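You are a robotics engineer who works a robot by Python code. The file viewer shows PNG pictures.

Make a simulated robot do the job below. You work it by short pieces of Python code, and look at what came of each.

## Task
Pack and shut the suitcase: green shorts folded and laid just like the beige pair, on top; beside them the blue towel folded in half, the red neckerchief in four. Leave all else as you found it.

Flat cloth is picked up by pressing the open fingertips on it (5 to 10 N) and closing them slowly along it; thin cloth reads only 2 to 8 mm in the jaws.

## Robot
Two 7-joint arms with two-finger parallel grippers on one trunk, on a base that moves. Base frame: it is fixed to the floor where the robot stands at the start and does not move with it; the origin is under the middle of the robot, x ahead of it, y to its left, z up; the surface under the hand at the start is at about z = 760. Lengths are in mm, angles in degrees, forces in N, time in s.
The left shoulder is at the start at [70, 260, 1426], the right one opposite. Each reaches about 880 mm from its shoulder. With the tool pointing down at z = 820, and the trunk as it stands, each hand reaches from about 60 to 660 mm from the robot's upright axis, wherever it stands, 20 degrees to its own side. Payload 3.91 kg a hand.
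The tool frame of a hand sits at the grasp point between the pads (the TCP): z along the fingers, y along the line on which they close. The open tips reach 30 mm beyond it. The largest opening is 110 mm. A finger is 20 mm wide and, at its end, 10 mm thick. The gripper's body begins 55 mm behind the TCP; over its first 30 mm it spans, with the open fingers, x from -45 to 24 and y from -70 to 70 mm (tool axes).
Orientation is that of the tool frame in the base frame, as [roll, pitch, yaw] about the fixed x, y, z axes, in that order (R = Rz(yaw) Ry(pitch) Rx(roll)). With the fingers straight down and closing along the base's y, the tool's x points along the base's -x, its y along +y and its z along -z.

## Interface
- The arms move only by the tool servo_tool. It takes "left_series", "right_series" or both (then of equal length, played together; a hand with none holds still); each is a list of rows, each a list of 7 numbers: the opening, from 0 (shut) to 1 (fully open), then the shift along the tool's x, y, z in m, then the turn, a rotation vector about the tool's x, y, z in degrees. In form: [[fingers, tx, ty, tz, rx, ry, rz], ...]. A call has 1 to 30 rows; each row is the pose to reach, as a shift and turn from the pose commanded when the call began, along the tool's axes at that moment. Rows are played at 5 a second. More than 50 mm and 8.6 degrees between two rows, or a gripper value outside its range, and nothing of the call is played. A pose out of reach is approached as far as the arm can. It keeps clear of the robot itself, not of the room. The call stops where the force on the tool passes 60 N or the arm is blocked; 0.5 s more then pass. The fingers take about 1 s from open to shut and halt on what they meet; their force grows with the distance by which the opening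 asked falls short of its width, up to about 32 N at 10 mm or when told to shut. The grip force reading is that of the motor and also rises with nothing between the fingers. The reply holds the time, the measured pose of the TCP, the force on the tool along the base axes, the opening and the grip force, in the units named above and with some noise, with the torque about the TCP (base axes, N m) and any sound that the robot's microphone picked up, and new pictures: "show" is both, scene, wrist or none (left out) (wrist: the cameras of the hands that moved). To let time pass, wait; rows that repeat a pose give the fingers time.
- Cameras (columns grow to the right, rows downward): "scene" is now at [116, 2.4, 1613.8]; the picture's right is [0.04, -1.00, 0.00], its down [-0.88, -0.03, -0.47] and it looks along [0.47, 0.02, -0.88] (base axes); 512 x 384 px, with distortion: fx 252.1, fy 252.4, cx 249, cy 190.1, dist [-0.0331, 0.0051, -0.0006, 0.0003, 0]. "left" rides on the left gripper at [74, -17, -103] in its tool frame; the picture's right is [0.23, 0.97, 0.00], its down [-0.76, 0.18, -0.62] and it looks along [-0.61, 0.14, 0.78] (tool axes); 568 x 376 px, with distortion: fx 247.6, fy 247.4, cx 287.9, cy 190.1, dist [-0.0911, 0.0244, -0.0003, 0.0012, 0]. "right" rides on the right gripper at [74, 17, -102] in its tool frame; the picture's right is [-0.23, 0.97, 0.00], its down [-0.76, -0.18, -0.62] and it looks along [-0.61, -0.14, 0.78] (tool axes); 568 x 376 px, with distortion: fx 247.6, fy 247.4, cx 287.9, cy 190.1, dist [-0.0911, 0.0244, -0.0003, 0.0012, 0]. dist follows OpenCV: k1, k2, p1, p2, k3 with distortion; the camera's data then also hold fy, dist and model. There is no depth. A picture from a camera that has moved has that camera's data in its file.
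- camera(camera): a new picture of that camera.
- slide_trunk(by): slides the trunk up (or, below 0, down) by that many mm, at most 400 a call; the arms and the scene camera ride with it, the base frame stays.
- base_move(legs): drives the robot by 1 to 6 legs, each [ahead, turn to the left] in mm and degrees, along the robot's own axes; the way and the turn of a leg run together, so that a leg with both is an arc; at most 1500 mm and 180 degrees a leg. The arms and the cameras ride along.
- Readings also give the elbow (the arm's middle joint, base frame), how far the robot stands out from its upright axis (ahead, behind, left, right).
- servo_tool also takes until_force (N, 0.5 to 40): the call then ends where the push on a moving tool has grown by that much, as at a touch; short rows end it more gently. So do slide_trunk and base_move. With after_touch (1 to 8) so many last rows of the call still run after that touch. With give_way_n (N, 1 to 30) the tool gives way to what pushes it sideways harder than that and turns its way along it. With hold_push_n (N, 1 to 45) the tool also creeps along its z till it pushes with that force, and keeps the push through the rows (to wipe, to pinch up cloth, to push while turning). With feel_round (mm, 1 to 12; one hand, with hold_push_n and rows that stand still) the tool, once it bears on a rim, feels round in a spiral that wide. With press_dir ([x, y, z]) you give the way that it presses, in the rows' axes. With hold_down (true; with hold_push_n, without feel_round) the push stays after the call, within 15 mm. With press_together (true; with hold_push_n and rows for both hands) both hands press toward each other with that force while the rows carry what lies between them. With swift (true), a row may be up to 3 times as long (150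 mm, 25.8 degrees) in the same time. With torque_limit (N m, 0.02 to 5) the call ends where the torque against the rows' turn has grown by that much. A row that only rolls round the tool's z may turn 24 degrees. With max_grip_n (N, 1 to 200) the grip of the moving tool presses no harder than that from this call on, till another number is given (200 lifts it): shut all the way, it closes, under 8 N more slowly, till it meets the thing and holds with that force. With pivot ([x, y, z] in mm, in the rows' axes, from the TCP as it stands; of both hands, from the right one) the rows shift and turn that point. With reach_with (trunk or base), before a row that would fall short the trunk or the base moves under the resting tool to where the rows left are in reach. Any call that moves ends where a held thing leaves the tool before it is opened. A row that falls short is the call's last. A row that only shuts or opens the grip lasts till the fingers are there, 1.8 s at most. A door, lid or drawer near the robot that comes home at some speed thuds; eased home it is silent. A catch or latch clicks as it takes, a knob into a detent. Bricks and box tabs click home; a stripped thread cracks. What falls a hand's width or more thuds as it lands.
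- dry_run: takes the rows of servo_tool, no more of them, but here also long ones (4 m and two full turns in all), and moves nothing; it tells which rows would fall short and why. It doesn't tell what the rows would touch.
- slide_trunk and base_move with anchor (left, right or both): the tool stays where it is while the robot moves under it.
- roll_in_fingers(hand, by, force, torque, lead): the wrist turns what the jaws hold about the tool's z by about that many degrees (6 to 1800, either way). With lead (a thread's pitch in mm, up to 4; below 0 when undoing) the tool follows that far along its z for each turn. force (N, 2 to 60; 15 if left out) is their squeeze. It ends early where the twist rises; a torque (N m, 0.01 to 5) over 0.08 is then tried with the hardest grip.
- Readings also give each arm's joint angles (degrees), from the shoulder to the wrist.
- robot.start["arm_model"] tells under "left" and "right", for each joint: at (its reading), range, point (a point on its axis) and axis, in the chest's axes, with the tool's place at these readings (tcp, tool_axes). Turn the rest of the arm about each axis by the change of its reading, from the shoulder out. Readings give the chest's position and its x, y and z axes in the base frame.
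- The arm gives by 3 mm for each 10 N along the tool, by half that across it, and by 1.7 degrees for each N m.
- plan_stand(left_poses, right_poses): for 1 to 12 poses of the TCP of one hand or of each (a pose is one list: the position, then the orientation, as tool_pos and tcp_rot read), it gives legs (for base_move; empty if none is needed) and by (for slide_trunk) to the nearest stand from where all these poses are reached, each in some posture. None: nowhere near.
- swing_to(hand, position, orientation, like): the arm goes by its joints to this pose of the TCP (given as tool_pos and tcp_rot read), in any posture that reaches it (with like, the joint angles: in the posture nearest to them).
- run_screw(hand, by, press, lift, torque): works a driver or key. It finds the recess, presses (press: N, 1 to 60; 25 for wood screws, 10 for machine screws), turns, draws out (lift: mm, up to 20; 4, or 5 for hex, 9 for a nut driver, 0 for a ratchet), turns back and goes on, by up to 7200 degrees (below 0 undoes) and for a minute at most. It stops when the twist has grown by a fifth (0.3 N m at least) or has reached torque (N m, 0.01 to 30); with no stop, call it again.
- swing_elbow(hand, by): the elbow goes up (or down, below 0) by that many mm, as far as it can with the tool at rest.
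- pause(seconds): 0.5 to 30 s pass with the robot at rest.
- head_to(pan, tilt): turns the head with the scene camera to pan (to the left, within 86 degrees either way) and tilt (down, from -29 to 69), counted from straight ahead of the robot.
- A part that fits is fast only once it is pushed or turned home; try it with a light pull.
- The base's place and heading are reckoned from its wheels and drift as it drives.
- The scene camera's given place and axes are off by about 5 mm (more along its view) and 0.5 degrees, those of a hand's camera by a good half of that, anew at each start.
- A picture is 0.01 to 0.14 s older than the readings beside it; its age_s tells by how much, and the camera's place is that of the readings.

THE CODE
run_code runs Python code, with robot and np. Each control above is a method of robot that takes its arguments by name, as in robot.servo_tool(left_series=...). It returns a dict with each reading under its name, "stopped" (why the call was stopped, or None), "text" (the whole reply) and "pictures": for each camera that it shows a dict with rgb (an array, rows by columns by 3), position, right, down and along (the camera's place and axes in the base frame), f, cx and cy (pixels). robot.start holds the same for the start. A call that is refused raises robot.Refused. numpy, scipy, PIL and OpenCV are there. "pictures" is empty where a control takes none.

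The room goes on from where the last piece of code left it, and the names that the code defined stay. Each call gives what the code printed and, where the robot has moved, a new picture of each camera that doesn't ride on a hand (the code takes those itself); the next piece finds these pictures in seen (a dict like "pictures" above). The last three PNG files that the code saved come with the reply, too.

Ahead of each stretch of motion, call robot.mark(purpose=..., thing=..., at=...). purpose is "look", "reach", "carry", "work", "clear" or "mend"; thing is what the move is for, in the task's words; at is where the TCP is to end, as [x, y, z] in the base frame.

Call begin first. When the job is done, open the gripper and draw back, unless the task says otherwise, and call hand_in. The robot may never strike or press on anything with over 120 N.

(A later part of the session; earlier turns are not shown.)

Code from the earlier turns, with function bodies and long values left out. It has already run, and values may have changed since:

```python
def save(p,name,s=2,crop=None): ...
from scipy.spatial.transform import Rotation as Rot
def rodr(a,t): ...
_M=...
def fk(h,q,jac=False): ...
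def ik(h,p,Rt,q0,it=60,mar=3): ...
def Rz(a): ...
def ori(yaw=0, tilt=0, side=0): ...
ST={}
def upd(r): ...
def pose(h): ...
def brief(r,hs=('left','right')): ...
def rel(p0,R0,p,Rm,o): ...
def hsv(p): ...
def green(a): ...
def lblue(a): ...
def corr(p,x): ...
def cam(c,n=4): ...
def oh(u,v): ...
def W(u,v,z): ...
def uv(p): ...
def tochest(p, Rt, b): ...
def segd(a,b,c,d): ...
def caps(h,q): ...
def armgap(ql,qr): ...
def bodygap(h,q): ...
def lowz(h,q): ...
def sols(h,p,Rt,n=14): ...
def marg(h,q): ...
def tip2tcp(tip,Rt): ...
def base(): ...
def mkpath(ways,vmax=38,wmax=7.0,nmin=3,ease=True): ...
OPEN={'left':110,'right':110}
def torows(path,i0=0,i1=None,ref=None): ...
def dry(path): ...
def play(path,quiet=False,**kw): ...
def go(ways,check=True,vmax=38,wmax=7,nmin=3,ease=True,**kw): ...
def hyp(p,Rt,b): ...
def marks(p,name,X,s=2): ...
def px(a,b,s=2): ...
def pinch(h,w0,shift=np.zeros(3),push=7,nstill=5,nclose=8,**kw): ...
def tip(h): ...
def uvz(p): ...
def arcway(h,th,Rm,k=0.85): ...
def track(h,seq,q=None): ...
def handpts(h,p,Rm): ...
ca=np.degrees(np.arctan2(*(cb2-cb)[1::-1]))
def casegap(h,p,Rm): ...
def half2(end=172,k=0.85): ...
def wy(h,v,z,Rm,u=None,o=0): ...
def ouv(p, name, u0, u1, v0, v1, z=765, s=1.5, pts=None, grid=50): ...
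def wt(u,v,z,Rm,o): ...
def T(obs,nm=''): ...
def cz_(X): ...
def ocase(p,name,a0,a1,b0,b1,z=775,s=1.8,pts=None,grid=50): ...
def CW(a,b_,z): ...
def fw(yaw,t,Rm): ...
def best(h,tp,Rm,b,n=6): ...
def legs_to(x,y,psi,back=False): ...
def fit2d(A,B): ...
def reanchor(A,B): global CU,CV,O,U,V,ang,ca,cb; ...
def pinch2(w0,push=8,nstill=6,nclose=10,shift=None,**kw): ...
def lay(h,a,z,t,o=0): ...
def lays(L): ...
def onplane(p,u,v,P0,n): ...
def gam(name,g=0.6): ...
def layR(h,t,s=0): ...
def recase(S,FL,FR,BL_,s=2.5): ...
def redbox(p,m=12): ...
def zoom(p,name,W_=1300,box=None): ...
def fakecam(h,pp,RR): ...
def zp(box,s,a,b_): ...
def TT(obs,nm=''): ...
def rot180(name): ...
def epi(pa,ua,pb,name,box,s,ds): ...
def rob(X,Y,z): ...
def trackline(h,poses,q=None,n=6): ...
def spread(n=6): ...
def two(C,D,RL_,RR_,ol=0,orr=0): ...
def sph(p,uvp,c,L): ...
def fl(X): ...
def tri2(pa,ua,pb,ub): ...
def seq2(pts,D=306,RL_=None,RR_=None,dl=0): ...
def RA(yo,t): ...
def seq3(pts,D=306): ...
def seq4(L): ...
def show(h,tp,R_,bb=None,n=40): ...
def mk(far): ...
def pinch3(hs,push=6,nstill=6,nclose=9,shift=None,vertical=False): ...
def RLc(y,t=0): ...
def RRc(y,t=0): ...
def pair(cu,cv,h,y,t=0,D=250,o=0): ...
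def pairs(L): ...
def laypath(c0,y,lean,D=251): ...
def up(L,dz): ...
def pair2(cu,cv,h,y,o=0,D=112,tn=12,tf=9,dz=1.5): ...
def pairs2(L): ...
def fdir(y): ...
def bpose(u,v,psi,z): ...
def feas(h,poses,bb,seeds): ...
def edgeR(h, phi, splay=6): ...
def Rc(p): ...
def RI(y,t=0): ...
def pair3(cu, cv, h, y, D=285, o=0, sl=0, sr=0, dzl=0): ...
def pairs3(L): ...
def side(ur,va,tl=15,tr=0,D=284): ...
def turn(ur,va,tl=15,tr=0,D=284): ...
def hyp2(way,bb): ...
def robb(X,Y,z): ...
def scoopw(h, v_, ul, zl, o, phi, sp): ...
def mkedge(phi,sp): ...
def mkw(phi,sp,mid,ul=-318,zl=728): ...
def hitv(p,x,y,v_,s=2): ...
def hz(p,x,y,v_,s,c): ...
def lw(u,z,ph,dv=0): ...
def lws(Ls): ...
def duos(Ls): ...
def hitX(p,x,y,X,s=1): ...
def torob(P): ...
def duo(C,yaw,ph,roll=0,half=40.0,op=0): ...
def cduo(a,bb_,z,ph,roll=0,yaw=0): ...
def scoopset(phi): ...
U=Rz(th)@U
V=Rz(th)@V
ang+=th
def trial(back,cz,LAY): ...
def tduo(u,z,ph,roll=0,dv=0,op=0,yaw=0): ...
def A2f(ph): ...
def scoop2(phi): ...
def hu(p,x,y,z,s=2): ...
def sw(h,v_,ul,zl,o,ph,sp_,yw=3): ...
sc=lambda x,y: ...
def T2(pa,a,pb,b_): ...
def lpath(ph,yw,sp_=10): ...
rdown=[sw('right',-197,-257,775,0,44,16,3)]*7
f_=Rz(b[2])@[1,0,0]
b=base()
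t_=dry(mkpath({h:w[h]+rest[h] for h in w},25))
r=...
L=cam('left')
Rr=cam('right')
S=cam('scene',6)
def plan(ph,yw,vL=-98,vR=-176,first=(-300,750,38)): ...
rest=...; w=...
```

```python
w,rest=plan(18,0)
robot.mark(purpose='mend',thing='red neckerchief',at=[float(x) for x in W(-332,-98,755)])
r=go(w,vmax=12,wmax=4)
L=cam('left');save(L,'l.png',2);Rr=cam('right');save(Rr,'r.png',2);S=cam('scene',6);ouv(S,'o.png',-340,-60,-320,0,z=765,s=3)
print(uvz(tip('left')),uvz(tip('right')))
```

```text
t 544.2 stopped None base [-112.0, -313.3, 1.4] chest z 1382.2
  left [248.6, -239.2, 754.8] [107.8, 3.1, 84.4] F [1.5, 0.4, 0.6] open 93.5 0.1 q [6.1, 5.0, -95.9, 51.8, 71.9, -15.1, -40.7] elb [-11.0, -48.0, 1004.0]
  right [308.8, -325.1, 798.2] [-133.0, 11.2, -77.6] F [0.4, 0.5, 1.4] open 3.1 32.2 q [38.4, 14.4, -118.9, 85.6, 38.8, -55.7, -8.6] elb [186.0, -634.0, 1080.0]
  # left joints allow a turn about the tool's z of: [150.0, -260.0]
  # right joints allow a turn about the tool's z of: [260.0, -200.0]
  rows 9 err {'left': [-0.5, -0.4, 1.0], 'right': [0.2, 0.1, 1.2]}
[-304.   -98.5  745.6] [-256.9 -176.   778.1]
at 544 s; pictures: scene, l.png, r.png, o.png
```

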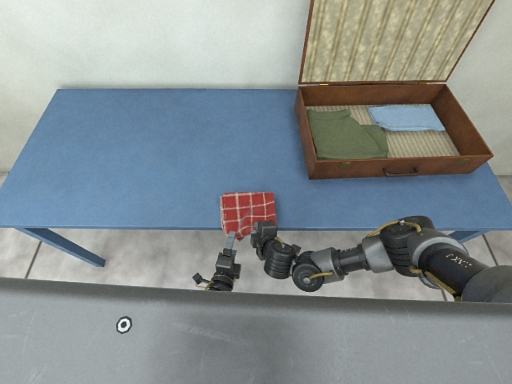

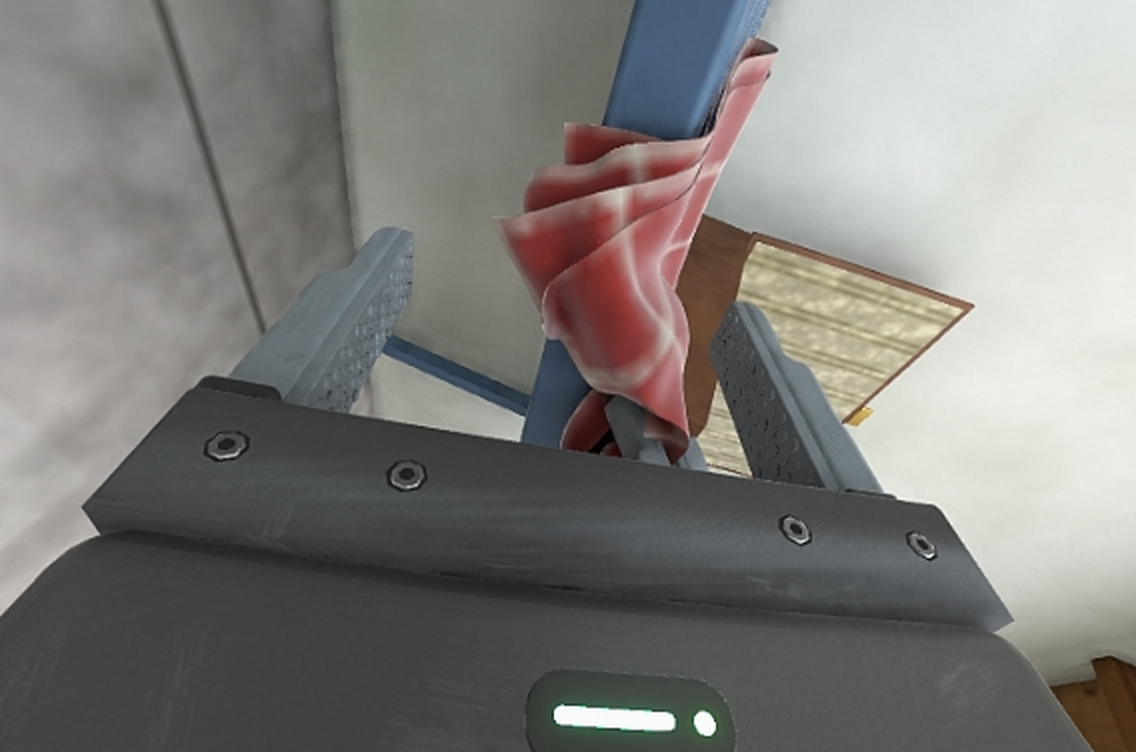

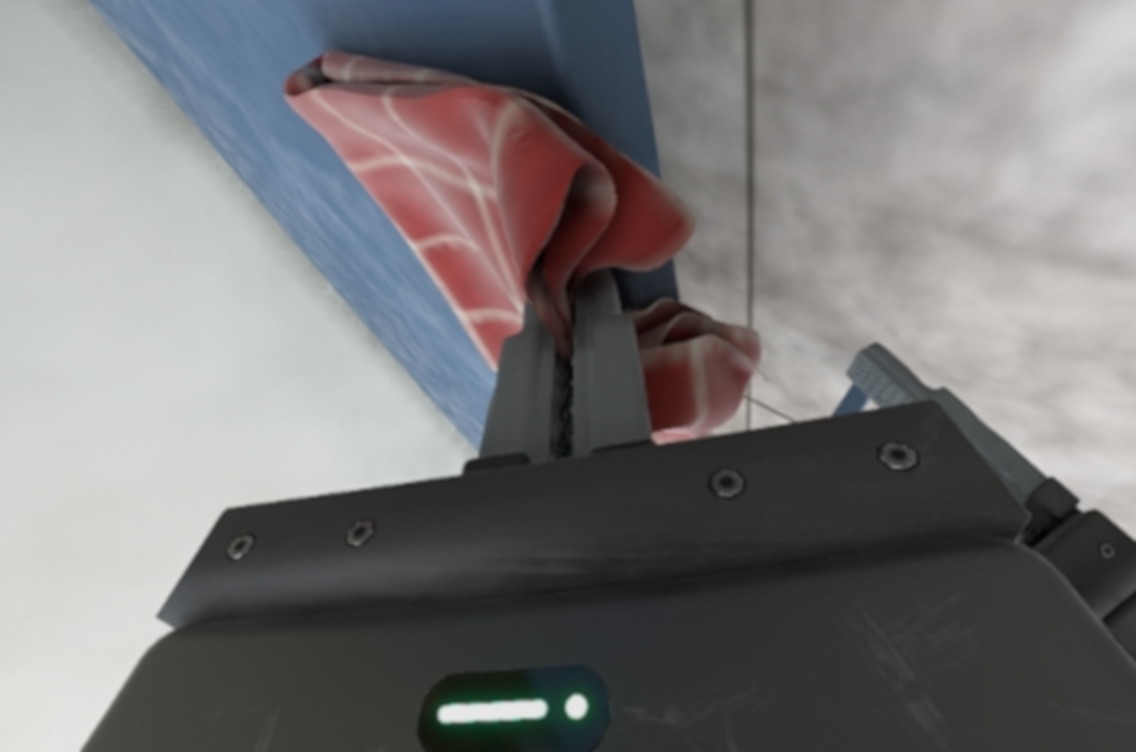

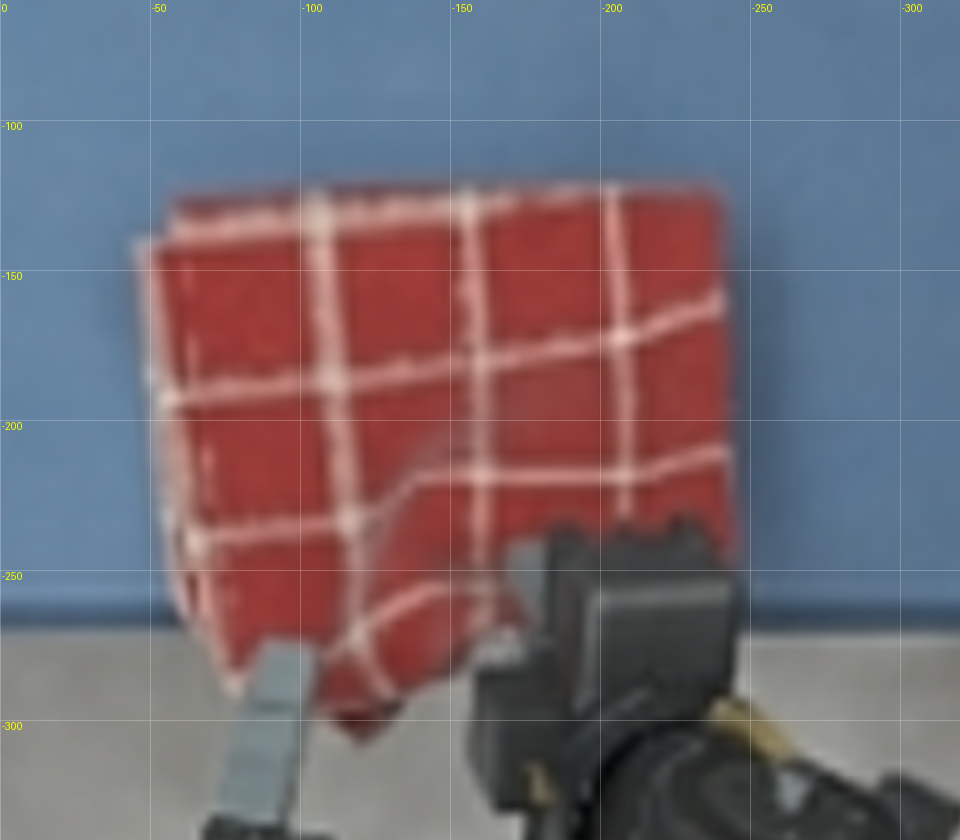

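```python
L=cam('left',8);save(L,'l.png',8,crop=(240,50,370,240))
print('cam',uvz(L['position']))
for q in [(565,123),(535,175),(497,217),(545,290),(548,335),(620,392)]:
    print(q,[hitv(L,*q,v_).tolist() for v_ in (-60,-80,-100,-120,-140)])
```

```text
cam [-420.2   -4.   766.9]
(565, 123) [[-278.9, -60.0, 724.8], [-228.5, -80.0, 709.7], [-178.1, -100.0, 694.7], [-127.6, -120.0, 679.7], [-77.2, -140.0, 664.6]]
(535, 175) [[-314.2, -60.0, 730.7], [-276.3, -80.0, 717.7], [-238.5, -100.0, 704.8], [-200.6, -120.0, 691.9], [-162.8, -140.0, 678.9]]
(497, 217) [[-336.4, -60.0, 731.8], [-306.4, -80.0, 719.2], [-276.5, -100.0, 706.7], [-246.6, -120.0, 694.2], [-216.7, -140.0, 681.6]]
(545, 290) [[-352.1, -60.0, 749.2], [-327.8, -80.0, 742.9], [-303.5, -100.0, 736.5], [-279.1, -120.0, 730.2], [-254.8, -140.0, 723.9]]
(548, 335) [[-362.4, -60.0, 754.1], [-341.8, -80.0, 749.5], [-321.2, -100.0, 744.9], [-300.5, -120.0, 740.3], [-279.9, -140.0, 735.7]]
(620, 392) [[-367.8, -60.0, 768.5], [-349.1, -80.0, 769.0], [-330.3, -100.0, 769.6], [-311.6, -120.0, 770.1], [-292.9, -140.0, 770.7]]
at 544 s; pictures: l.png
```

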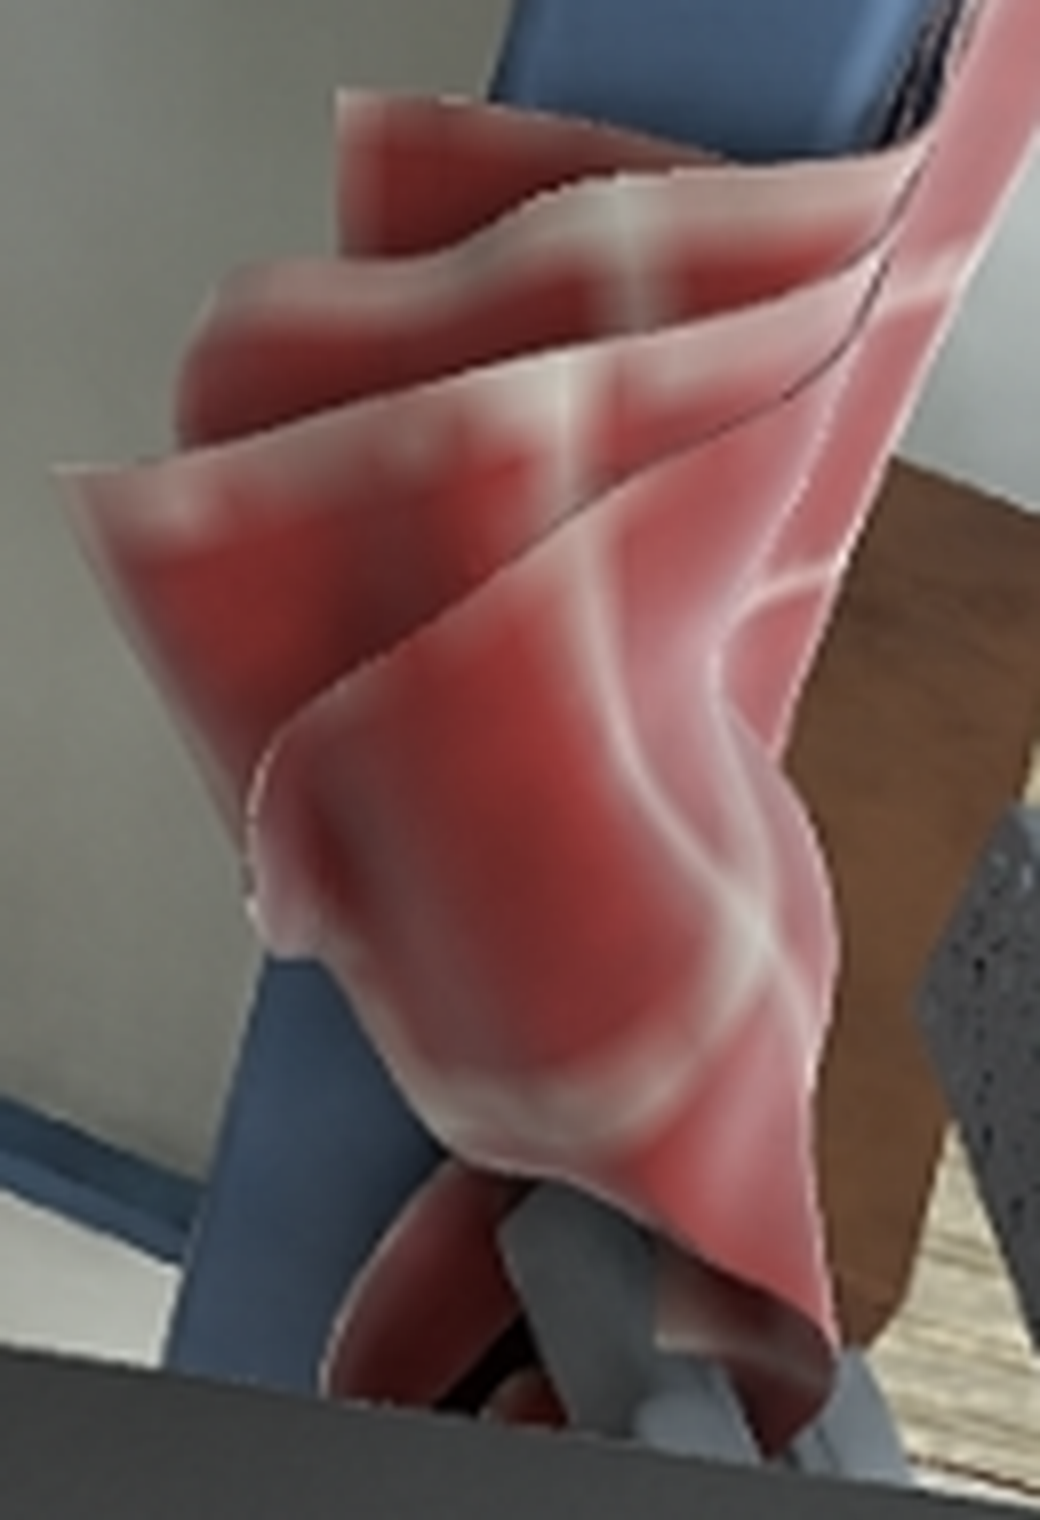

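```python
robot.mark(purpose='reach',thing='red neckerchief',at=[float(x) for x in W(-295,-107,785)])
w={'left':[sw('left',-104,-295,692,105,18,10,0),sw('left',-107,-250,692,106,18,10,0),sw('left',-107,-253,713,88,18,10,0),sw('left',-107,-267,736,64,18,10,0),sw('left',-107,-273,752,48,18,10,0),sw('left',-107,-272,761,40,18,10,0)],
   'right':[sw('right',-181,-257,776,0,42,16,-1)]+[sw('right',-186,-257,775,0,38,16,0)]*5}
r=go(w,vmax=11,wmax=4)
L=cam('left');save(L,'l.png',6,crop=(230,40,390,240));Rr=cam('right');save(Rr,'r.png',5,crop=(250,80,450,240));S=cam('scene',6);ouv(S,'o.png',-340,-60,-320,0,z=765,s=3)
print(uvz(tip('left')),uvz(tip('right')))
```

```text
t 547.6 stopped None base [-111.9, -313.3, 1.4] chest z 1382.3
  left [287.7, -244.2, 788.6] [107.6, 3.0, 84.5] F [1.6, 0.5, 0.7] open 40.0 0.1 q [11.0, 7.8, -96.4, 62.1, 71.4, -20.9, -46.6] elb [20.0, -29.0, 1010.0]
  right [308.3, -336.4, 791.8] [-126.7, 9.7, -73.3] F [0.6, -0.3, 1.7] open 3.1 31.9 q [36.5, 14.2, -123.4, 81.5, 50.1, -49.6, -16.5] elb [175.0, -634.0, 1072.0]
  # left joints allow a turn about the tool's z of: [140.0, -260.0]
  # right joints allow a turn about the tool's z of: [260.0, -180.0]
  rows 14 err {'left': [0.5, 0.9, -0.6], 'right': [0.5, -0.0, -1.0]}
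[-265.3 -106.1  779.5] [-256.5 -186.1  774.1]
at 548 s; pictures: scene, l.png, r.png, o.png
```

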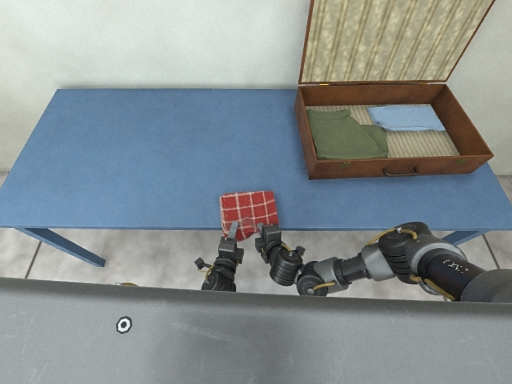

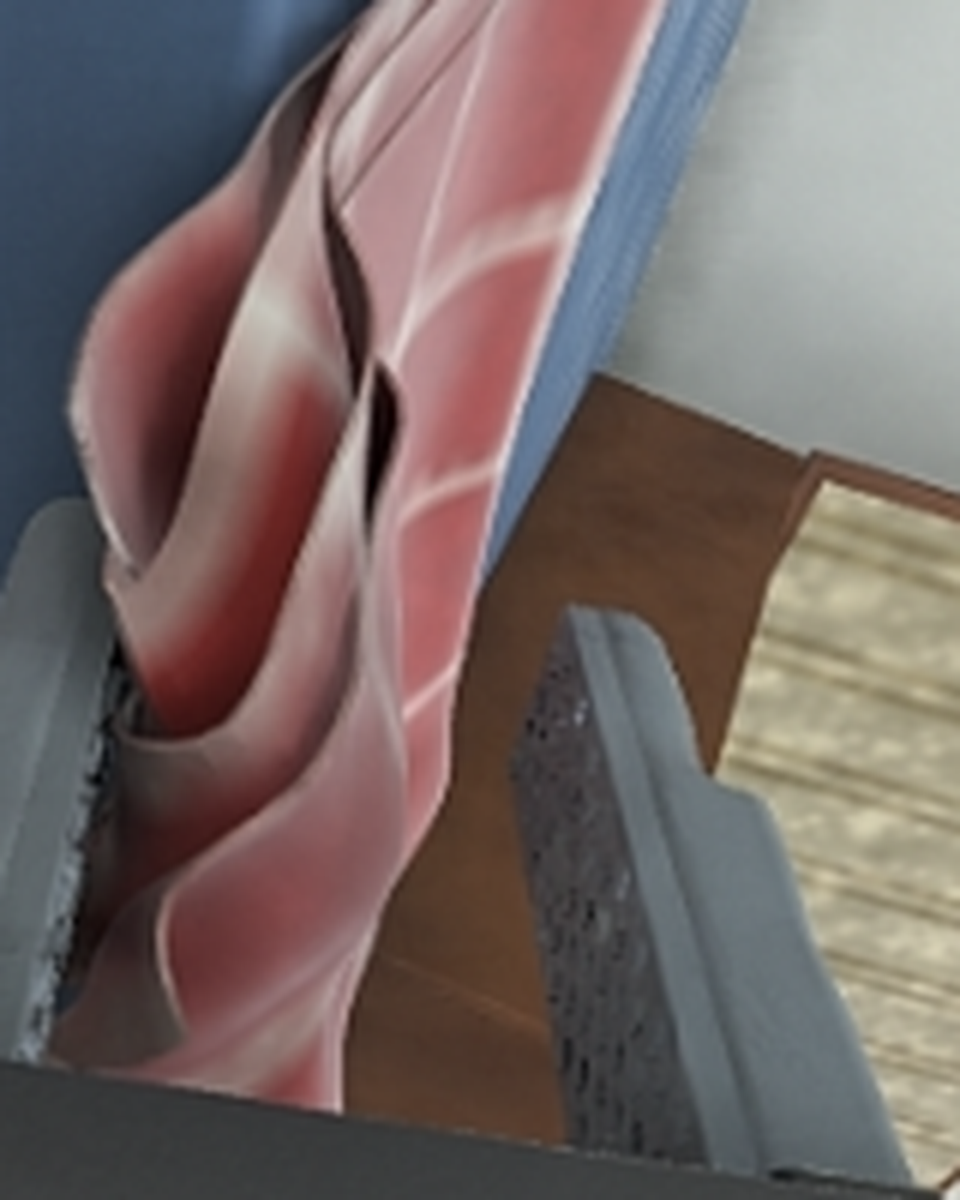

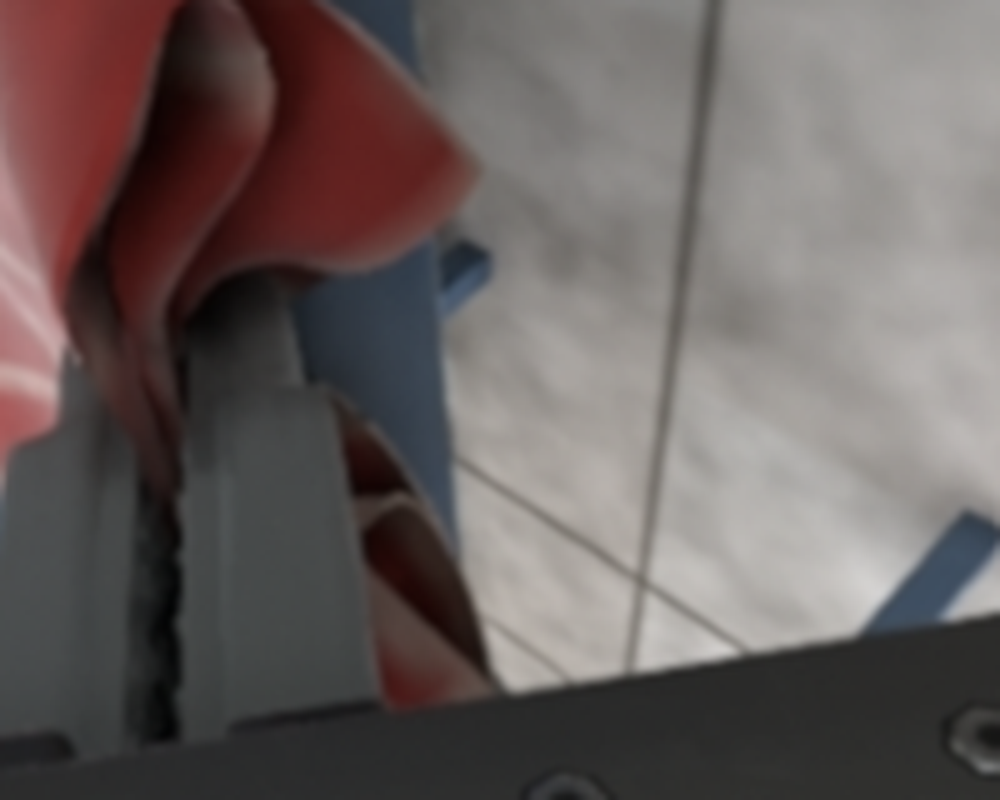

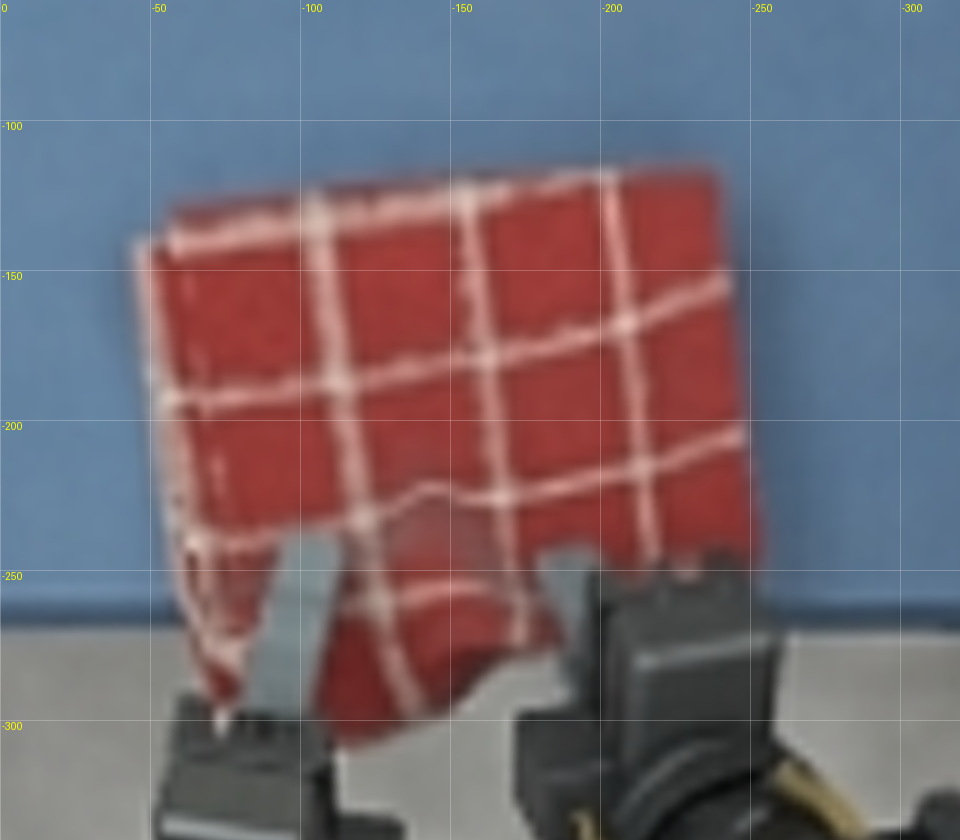

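```python
w={'left':[sw('left',-107,*q,18,10,0) for q in [(-266,764,34),(-261,770,18),(-259,773,0)]]}
p=mkpath(w,5,7,4,False)
for h in p: p[h]+= [p[h][-1]]*2
print(dry(p));r=play(p)
L=cam('left');save(L,'l.png',6,crop=(230,40,390,240));Rr=cam('right');save(Rr,'r.png',5,crop=(250,80,450,240));S=cam('scene',6);ouv(S,'o.png',-340,-60,-320,0,z=765,s=3)
print(uvz(tip('left')),uvz(tip('right')))
def lift(L_):
    return {'left':[sw('left',-107,u-1.5,z,0,pl,10,0) for u,z,pl,pr in L_],'right':[sw('right',-185,u,z,0,pr,16,0) for u,z,pl,pr in L_]}
for L_ in ([(-240,820,40,48),(-190,900,60,62),(-160,960,70,70),(-150,1060,70,70)],[(-240,820,40,48),(-190,900,55,58),(-160,960,60,60),(-150,1060,60,60)],[(-240,820,45,50),(-200,870,75,75),(-160,940,85,85),(-150,1060,85,85)]):
    print(dry(mkpath(lift(L_),22))[:160])
```

```text
every row is in reach
t 549.3 stopped None base [-112.0, -313.3, 1.4] chest z 1382.3
  left [293.6, -244.8, 782.9] [107.4, 3.1, 84.5] F [1.4, 0.0, 3.2] open 3.7 10.6 q [11.2, 6.9, -95.6, 59.1, 70.0, -19.9, -44.6] elb [22.0, -35.0, 1010.0]
  # left joints allow a turn about the tool's z of: [150.0, -260.0]
  rows 6 err {'left': [-0.4, -0.2, 0.8]}
[-259.4 -107.1  773.9] [-257.3 -186.4  774.6]
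every row is in reach
every row is in reach
left hand would fall short: row 17, 18, 19, 20, 21 (row 17: joint 6 at its end (1 is at the shoulder); short by 8.0 mm and 0.0 degrees; another posture of the a
at 549 s; pictures: scene, l.png, r.png, o.png
```

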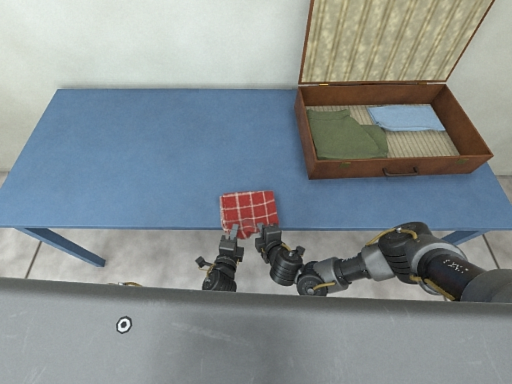

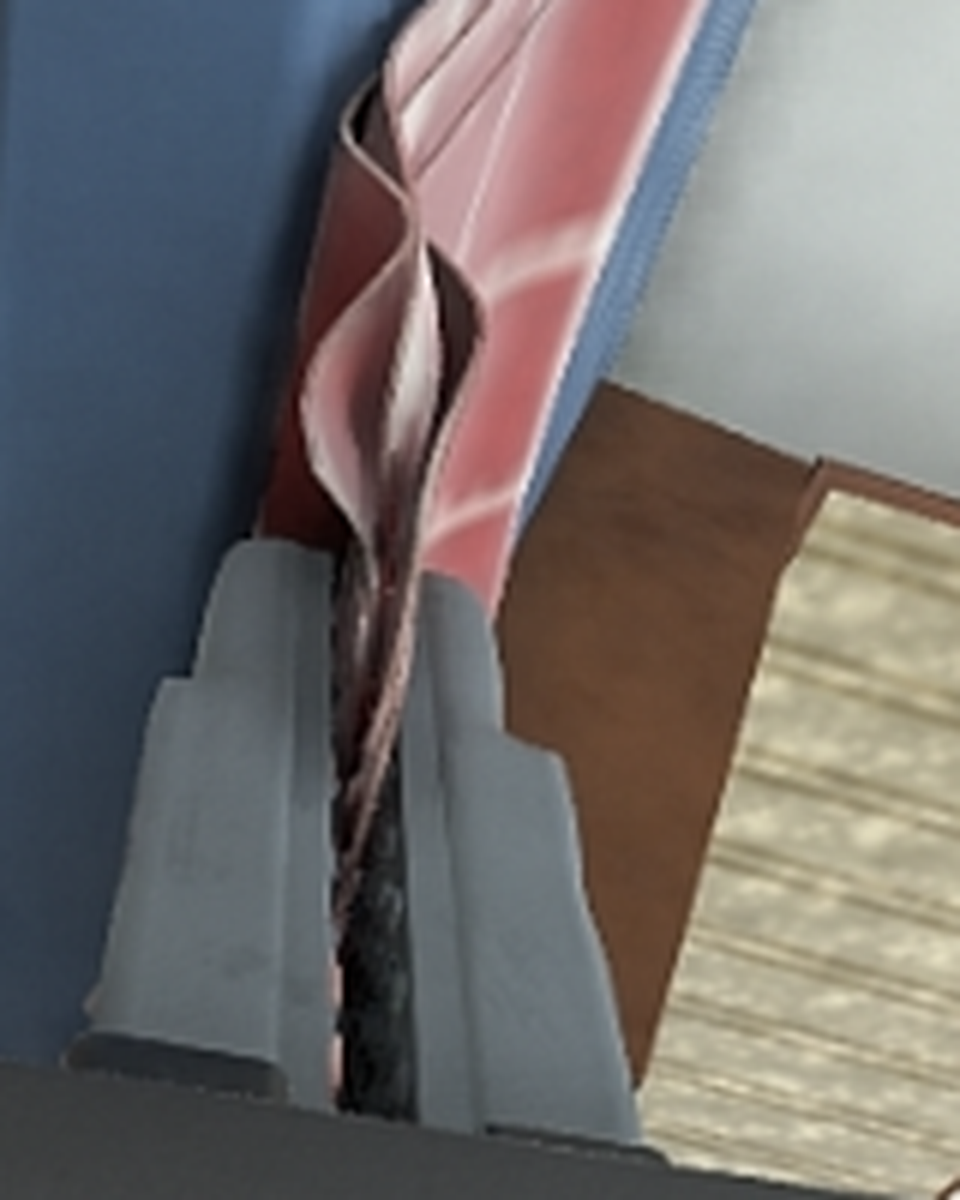

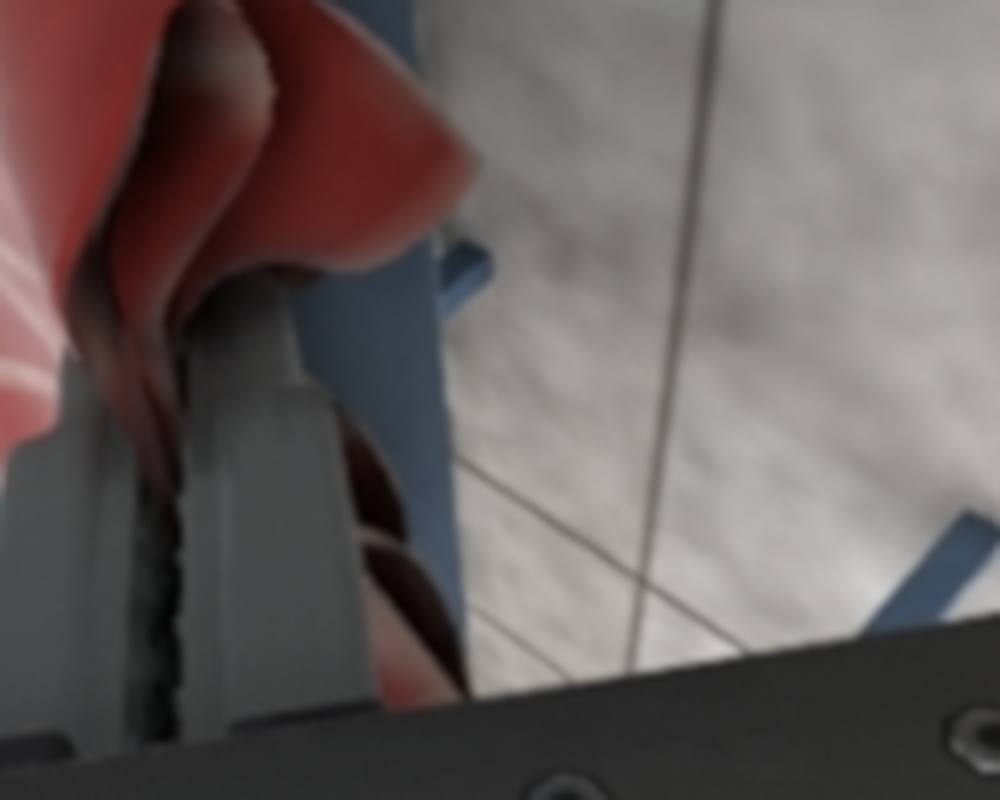

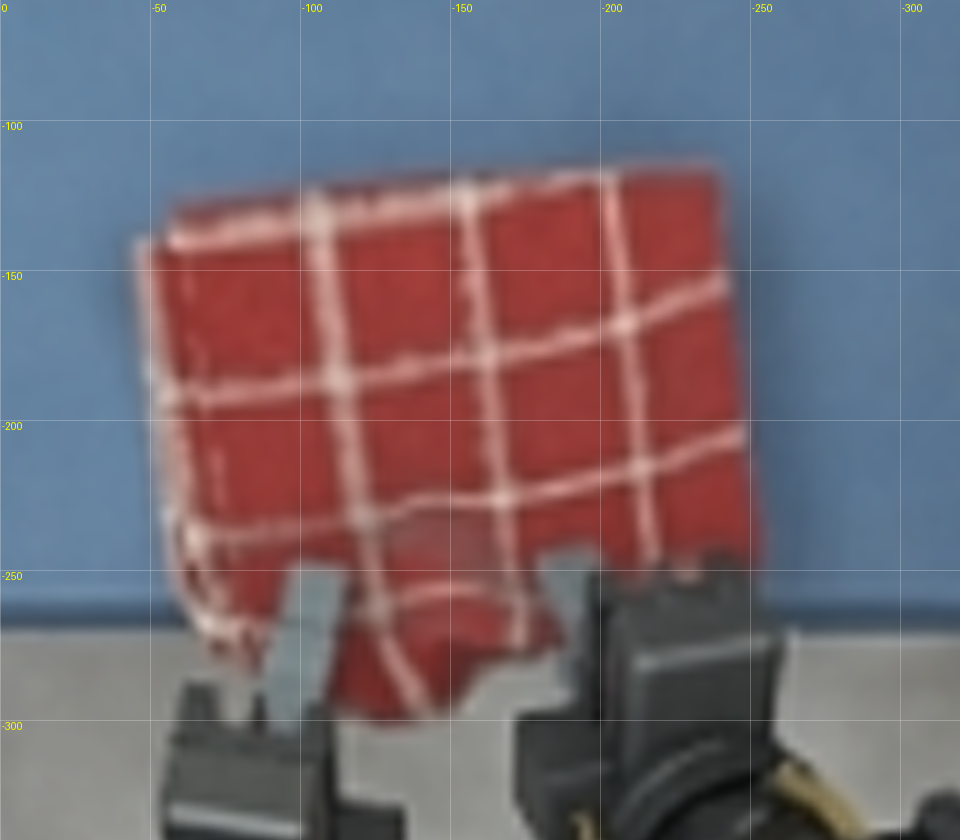

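```python
robot.mark(purpose='carry',thing='red neckerchief',at=[float(x) for x in W(-160,-146,1085)])
r=go(lift([(-242,815,38,46),(-195,885,58,60),(-160,950,70,70),(-150,1055,70,70)]),vmax=20,wmax=5)
robot.pause(seconds=0.5)
L=cam('left');save(L,'l.png',2);Rr=cam('right');save(Rr,'r.png',2);S=cam('scene',8);save(S,'s.png',8,crop=(190,90,320,220))
print(uvz(tip('left')),uvz(tip('right')))
```

```text
t 554.6 stopped None base [-112.0, -313.3, 1.4] chest z 1382.2
  left [420.8, -235.8, 1082.0] [159.9, 9.4, 90.7] F [0.5, -0.2, 0.5] open 3.6 10.5 q [25.0, -8.7, -22.7, 109.7, 5.3, -114.0, -68.9] elb [136.0, -116.0, 1057.0]
  right [428.3, -326.5, 1081.4] [-159.3, 15.0, -80.4] F [0.5, 0.6, 0.7] open 3.1 32.1 q [79.8, 16.5, -86.1, 101.5, -72.3, -25.7, 73.2] elb [332.0, -640.0, 1318.0]
  # left joints allow a turn about the tool's z of: [20.0, -20.0]
  # right joints allow a turn about the tool's z of: [100.0, -260.0]
  rows 22 err {'left': [1.6, 0.1, -0.8], 'right': [1.0, 0.5, -0.7]}
[-150.  -107.  1054.2] [-149.  -184.5 1054.3]
at 555 s; pictures: scene, l.png, r.png, s.png
```

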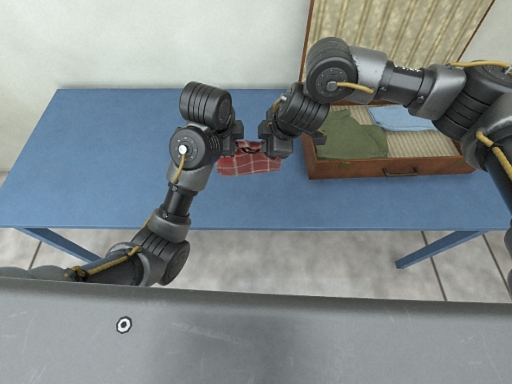

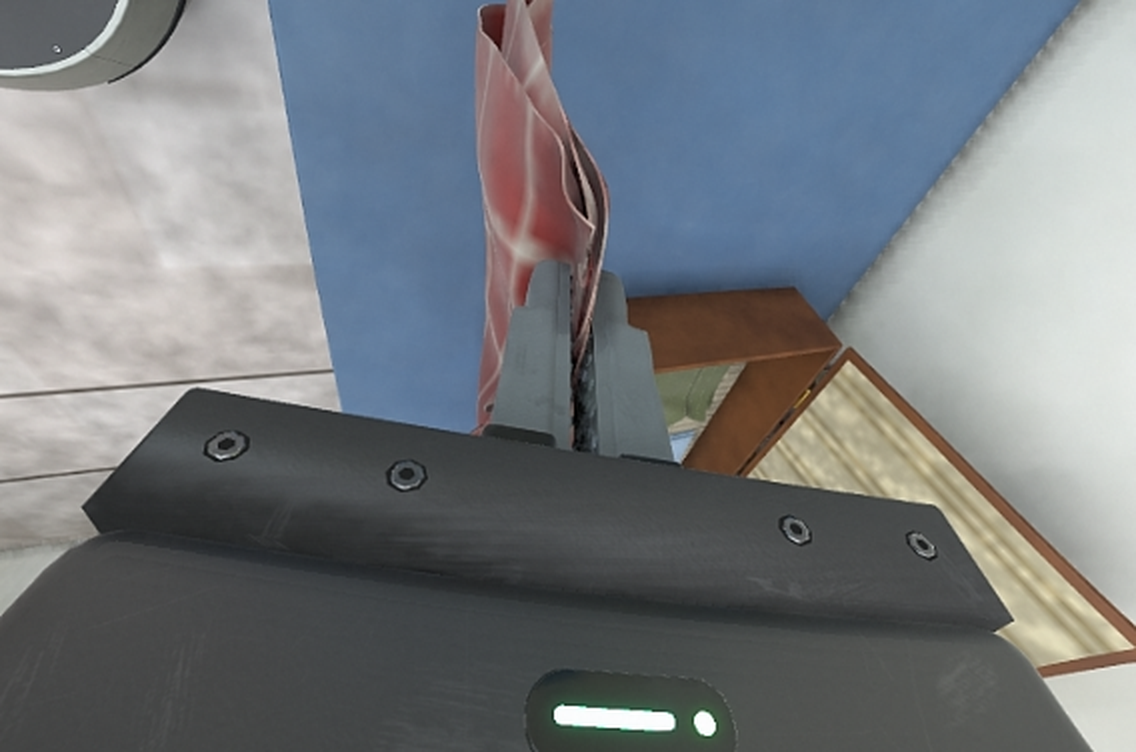

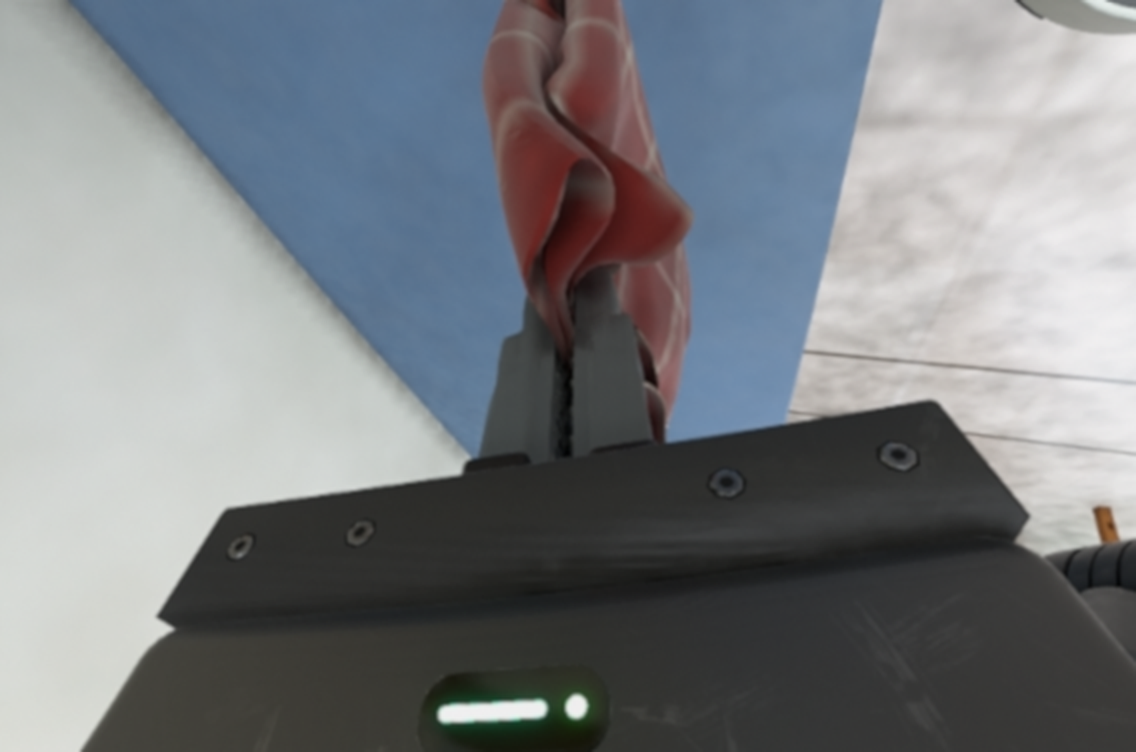

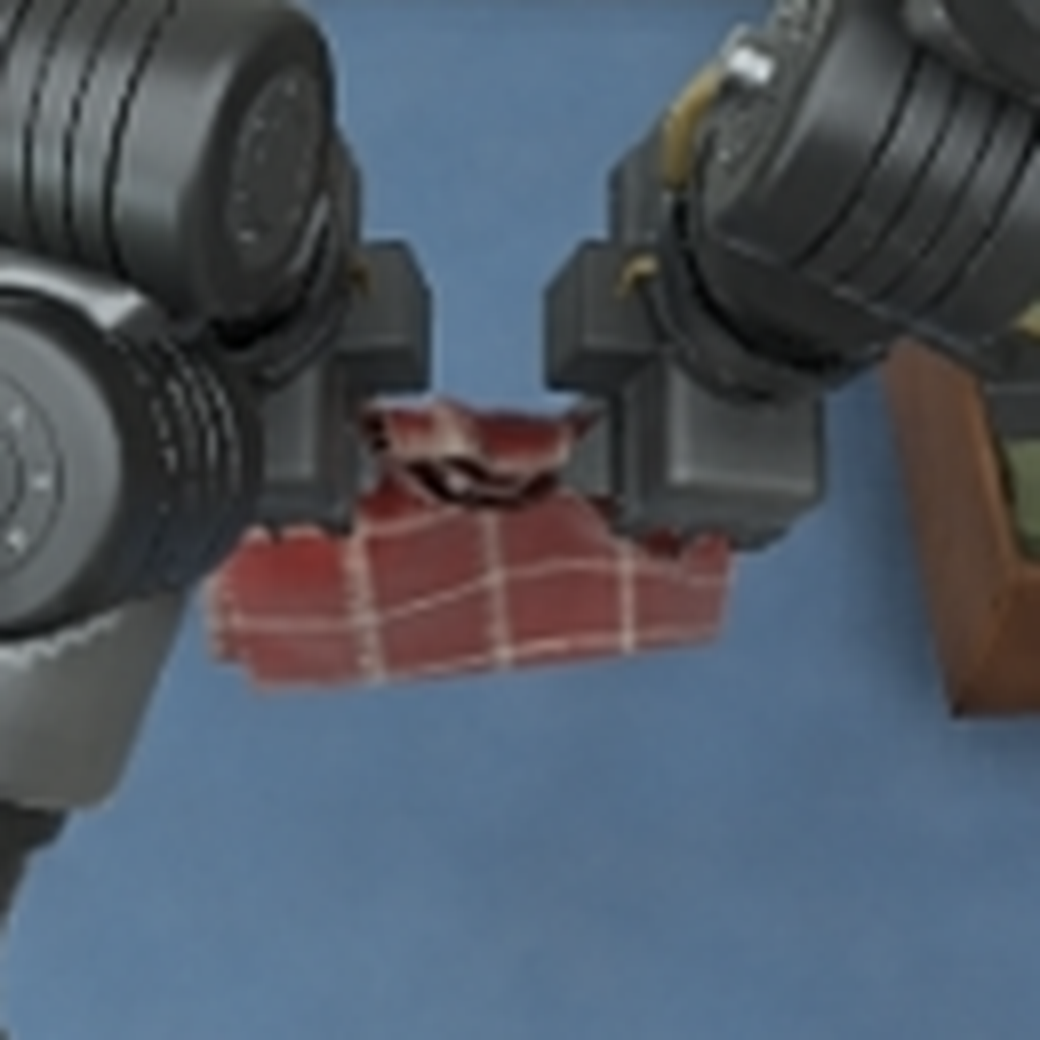

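```python
def duo(C,yaw,ph,roll=0,half=39.0,op=0):
    C=np.array(C,float);Rm=Rz(yaw-ang);Uu=Rm@U;Rq=rodr(Uu,np.radians(roll));Vv=Rq@Rm@V;out=[]
    for h,s,spl in (('left',1,10),('right',-1,16)):
        R_=Rq@Rm@edgeR(h,ph,spl);t_=C+s*half*Vv;out.append((tip2tcp(t_,R_),R_,op))
    return tuple(out)
b=base()
def SL(ph): return [cduo(60,452,1040,70),cduo(35,452,930,ph),cduo(70,452,880,ph),cduo(115,452,830,ph),cduo(160,452,785,ph),cduo(215,452,785,ph)]
for a0,cz in [(-425,1382),(-425,1300),(-400,1300)]:
  for ph in (72,85):
    P0=CW(a0,425,0);bb=(P0[0],P0[1],ca,cz)
    w=duos(SL(ph));w={h:[hyp2(q,bb) for q in w[h]] for h in w}
    p=mkpath(w,25);print(a0,cz,ph,len(p['left']),dry(p)[:140])
```

```text
-425 1382 72 22 left hand would fall short: row 15 (row 15: the arm would meet the robot's body; short by 11.0 mm and 0.0 degrees; another posture of the ar
-425 1382 85 22 left hand would fall short: row 11, 13, 14, 15, 16, 17, 18, 19, 20, 21, 22 (row 11: the arm would meet the robot's body; short by 20.0 mm an
-425 1300 72 23 left hand would fall short: row 1, 2, 3, 4, 5, 6, 7, 8, 9, 10, 15, 16, 17, 18, 19, 20, 21, 22, 23 (row 1: joint 6 at its end (1 is at the sh
-425 1300 85 23 left hand would fall short: row 1, 2, 3, 4, 5, 6, 7, 8, 9, 10, 11, 12, 13, 14, 16, 17, 18, 19, 20, 21, 22, 23 (row 1: joint 6 at its end (1 
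-400 1300 72 24 left hand would fall short: row 1, 2, 3, 4, 5, 6, 7, 8, 9, 10, 11, 18, 19, 20, 21, 22, 23, 24 (row 1: joint 6 at its end (1 is at the should
-400 1300 85 23 left hand would fall short: row 1, 2, 3, 4, 5, 6, 7, 8, 9, 10, 11, 12, 13, 15, 17, 18, 19, 20, 21, 22, 23 (row 1: joint 6 at its end (1 is a
at 555 s; pictures: scene
```

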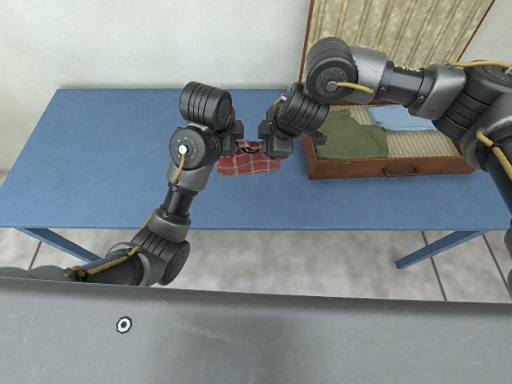

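```python
robot.mark(purpose='carry',thing='red neckerchief',at=[float(x) for x in CW(60,452,1085)])
r=upd(robot.swing_elbow(hand='left',by=250));brief(r)
print(uvz(tip('left')),uvz(tip('right')))
```

```text
t 556.0 stopped None base [-112.0, -313.3, 1.4] chest z 1382.4
  left [421.3, -235.5, 1081.4] [159.9, 9.4, 90.8] F [0.7, 0.3, 0.1] open 3.6 10.8 q [27.9, -3.6, -31.4, 109.3, 21.2, -114.4, -74.8] elb [152.0, -86.0, 1062.0]
  right [428.6, -326.2, 1081.2] [-159.3, 15.0, -80.4] F [1.0, 0.4, 1.0] open 3.1 32.2 q [79.7, 16.5, -86.1, 101.5, -72.3, -25.7, 73.1] elb [332.0, -640.0, 1318.0]
  # left hand out of reach, approached as far as the arm can: row 1
[-149.5 -106.7 1053.6] [-148.7 -184.3 1054.1]
at 556 s; pictures: scene
```

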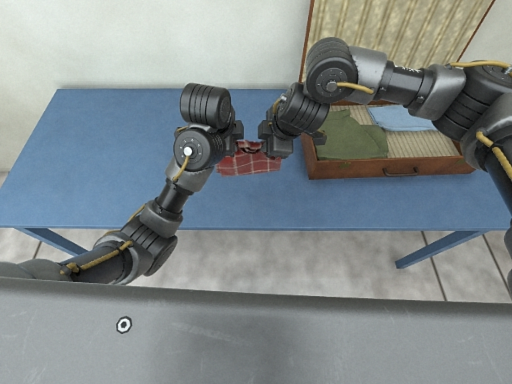

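```python
b=base();qL=np.array(ST['left_joint angles'],float)
def trace(h,q,pc,Rc_,sgn,n=200):
    m=_M[h];lo,hi=m['rng'][:,0],m['rng'][:,1];out=[];prev=None
    for k in range(n):
        pp,RR,pts,J=fk(h,q,True);nv=np.linalg.svd(J*np.r_[1,1,1,200,200,200][:,None])[2][-1]
        if prev is None:
            e1=fk(h,q+nv)[2][3]-pts[3];nv=nv*sgn*np.sign(e1[1])
        elif nv@prev<0:nv=-nv
        prev=nv;q=q+3*nv
        for _ in range(3):
            pp,RR,pts,J=fk(h,q,True);e=np.r_[pc-pp,Rot.from_matrix(Rc_@RR.T).as_rotvec()*200];J=J.copy();J[3:]*=200;q=q+np.degrees(np.linalg.pinv(J)@e)
        out.append((q.copy(),pts[3].copy()))
        if (q<lo).any() or (q>hi).any():break
    return out
for du,z,ph in [(0,1055,70),(0,1055,55),(0,1055,40),(60,1055,60),(0,950,65),(0,900,65),(80,950,65),(100,1055,50),(0,900,80)]:
    w_=sw('left',-107,-150+du,z,0,ph,10,0);pc,Rc_=tochest(w_[0],w_[1],b)
    q,e=ik('left',pc,Rc_,qL,80,0.5)
    tr=trace('left',q,pc,Rc_,1)
    print(du,z,ph,round(e,1),np.round(q),'->',len(tr),np.round(tr[-1][0]),np.round(tr[-1][1]))
```

```text
0 1055 70 0.0 [  28.   -4.  -31.  109.   21. -114.  -75.] -> 4 [  30.   -1.  -37.  109.   31. -115.  -79.] [ 281.  236. -314.]
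0 1055 55 0.0 [  25.    5.  -42.  117.   18. -101.  -64.] -> 29 [  51.   14.  -84.  113.   85. -108.  -86.] [ 362.  324. -234.]
0 1055 40 0.1 [ 40.  23. -71. 121.  12. -88. -28.] -> 31 [  62.   17. -111.  118.   84.  -92.  -62.] [ 391.  344. -184.]
60 1055 60 0.0 [  29.   -4.  -30.  103.   21. -100.  -78.] -> 27 [  45.    4.  -59.   96.   85. -109. -112.] [ 347.  263. -259.]
0 950 65 0.0 [ 16.  -3. -32. 103.  22. -92. -79.] -> 27 [  27.   -1.  -50.   95.   85.  -96. -123.] [ 259.  228. -328.]
0 900 65 0.0 [ 12.  -5. -28.  96.  21. -83. -83.] -> 104 [  92.   -3. -149.   96.  -24.  -29.   94.] [448. 225. -10.]
80 950 65 0.2 [ 24. -10. -20.  86.  21. -86. -89.] -> 109 [  98.   -2. -149.   86.  -22.  -14.   90.] [447. 231.  27.]
100 1055 50 0.0 [ 28.  -3. -30. 100.  20. -87. -79.] -> 112 [ 110.   -3. -148.  100.  -26.  -29.   96.] [433. 225. 106.]
0 900 80 0.0 [ 19. -10. -21.  88.  23. -97. -88.] -> 27 [  29.  -10.  -35.   76.   85. -100. -136.] [ 269.  174. -311.]
at 556 s; pictures: none, as the robot has not moved
```

```python
for du,z,ph in [(40,1035,50),(60,1035,50),(60,1035,55),(80,1035,55),(40,1035,45)]:
    w_=sw('left',-107,-150+du,z,0,ph,10,0);pc,Rc_=tochest(w_[0],w_[1],b)
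    q,e=ik('left',pc,Rc_,qL,80,0.5)
    tr=trace('left',q,pc,Rc_,1)
    print(du,z,ph,len(tr),round(max(t_[0][4] for t_ in tr)),np.round(tr[-1][1]))
```

```text
40 1035 50 27 84 [ 303.  268. -300.]
60 1035 50 46 18 [ 292.  231. -306.]
60 1035 55 27 85 [ 312.  241. -292.]
80 1035 55 28 85 [ 304.  201. -293.]
40 1035 45 49 19 [ 318.  301. -284.]
at 556 s; pictures: none, as the robot has not moved
```

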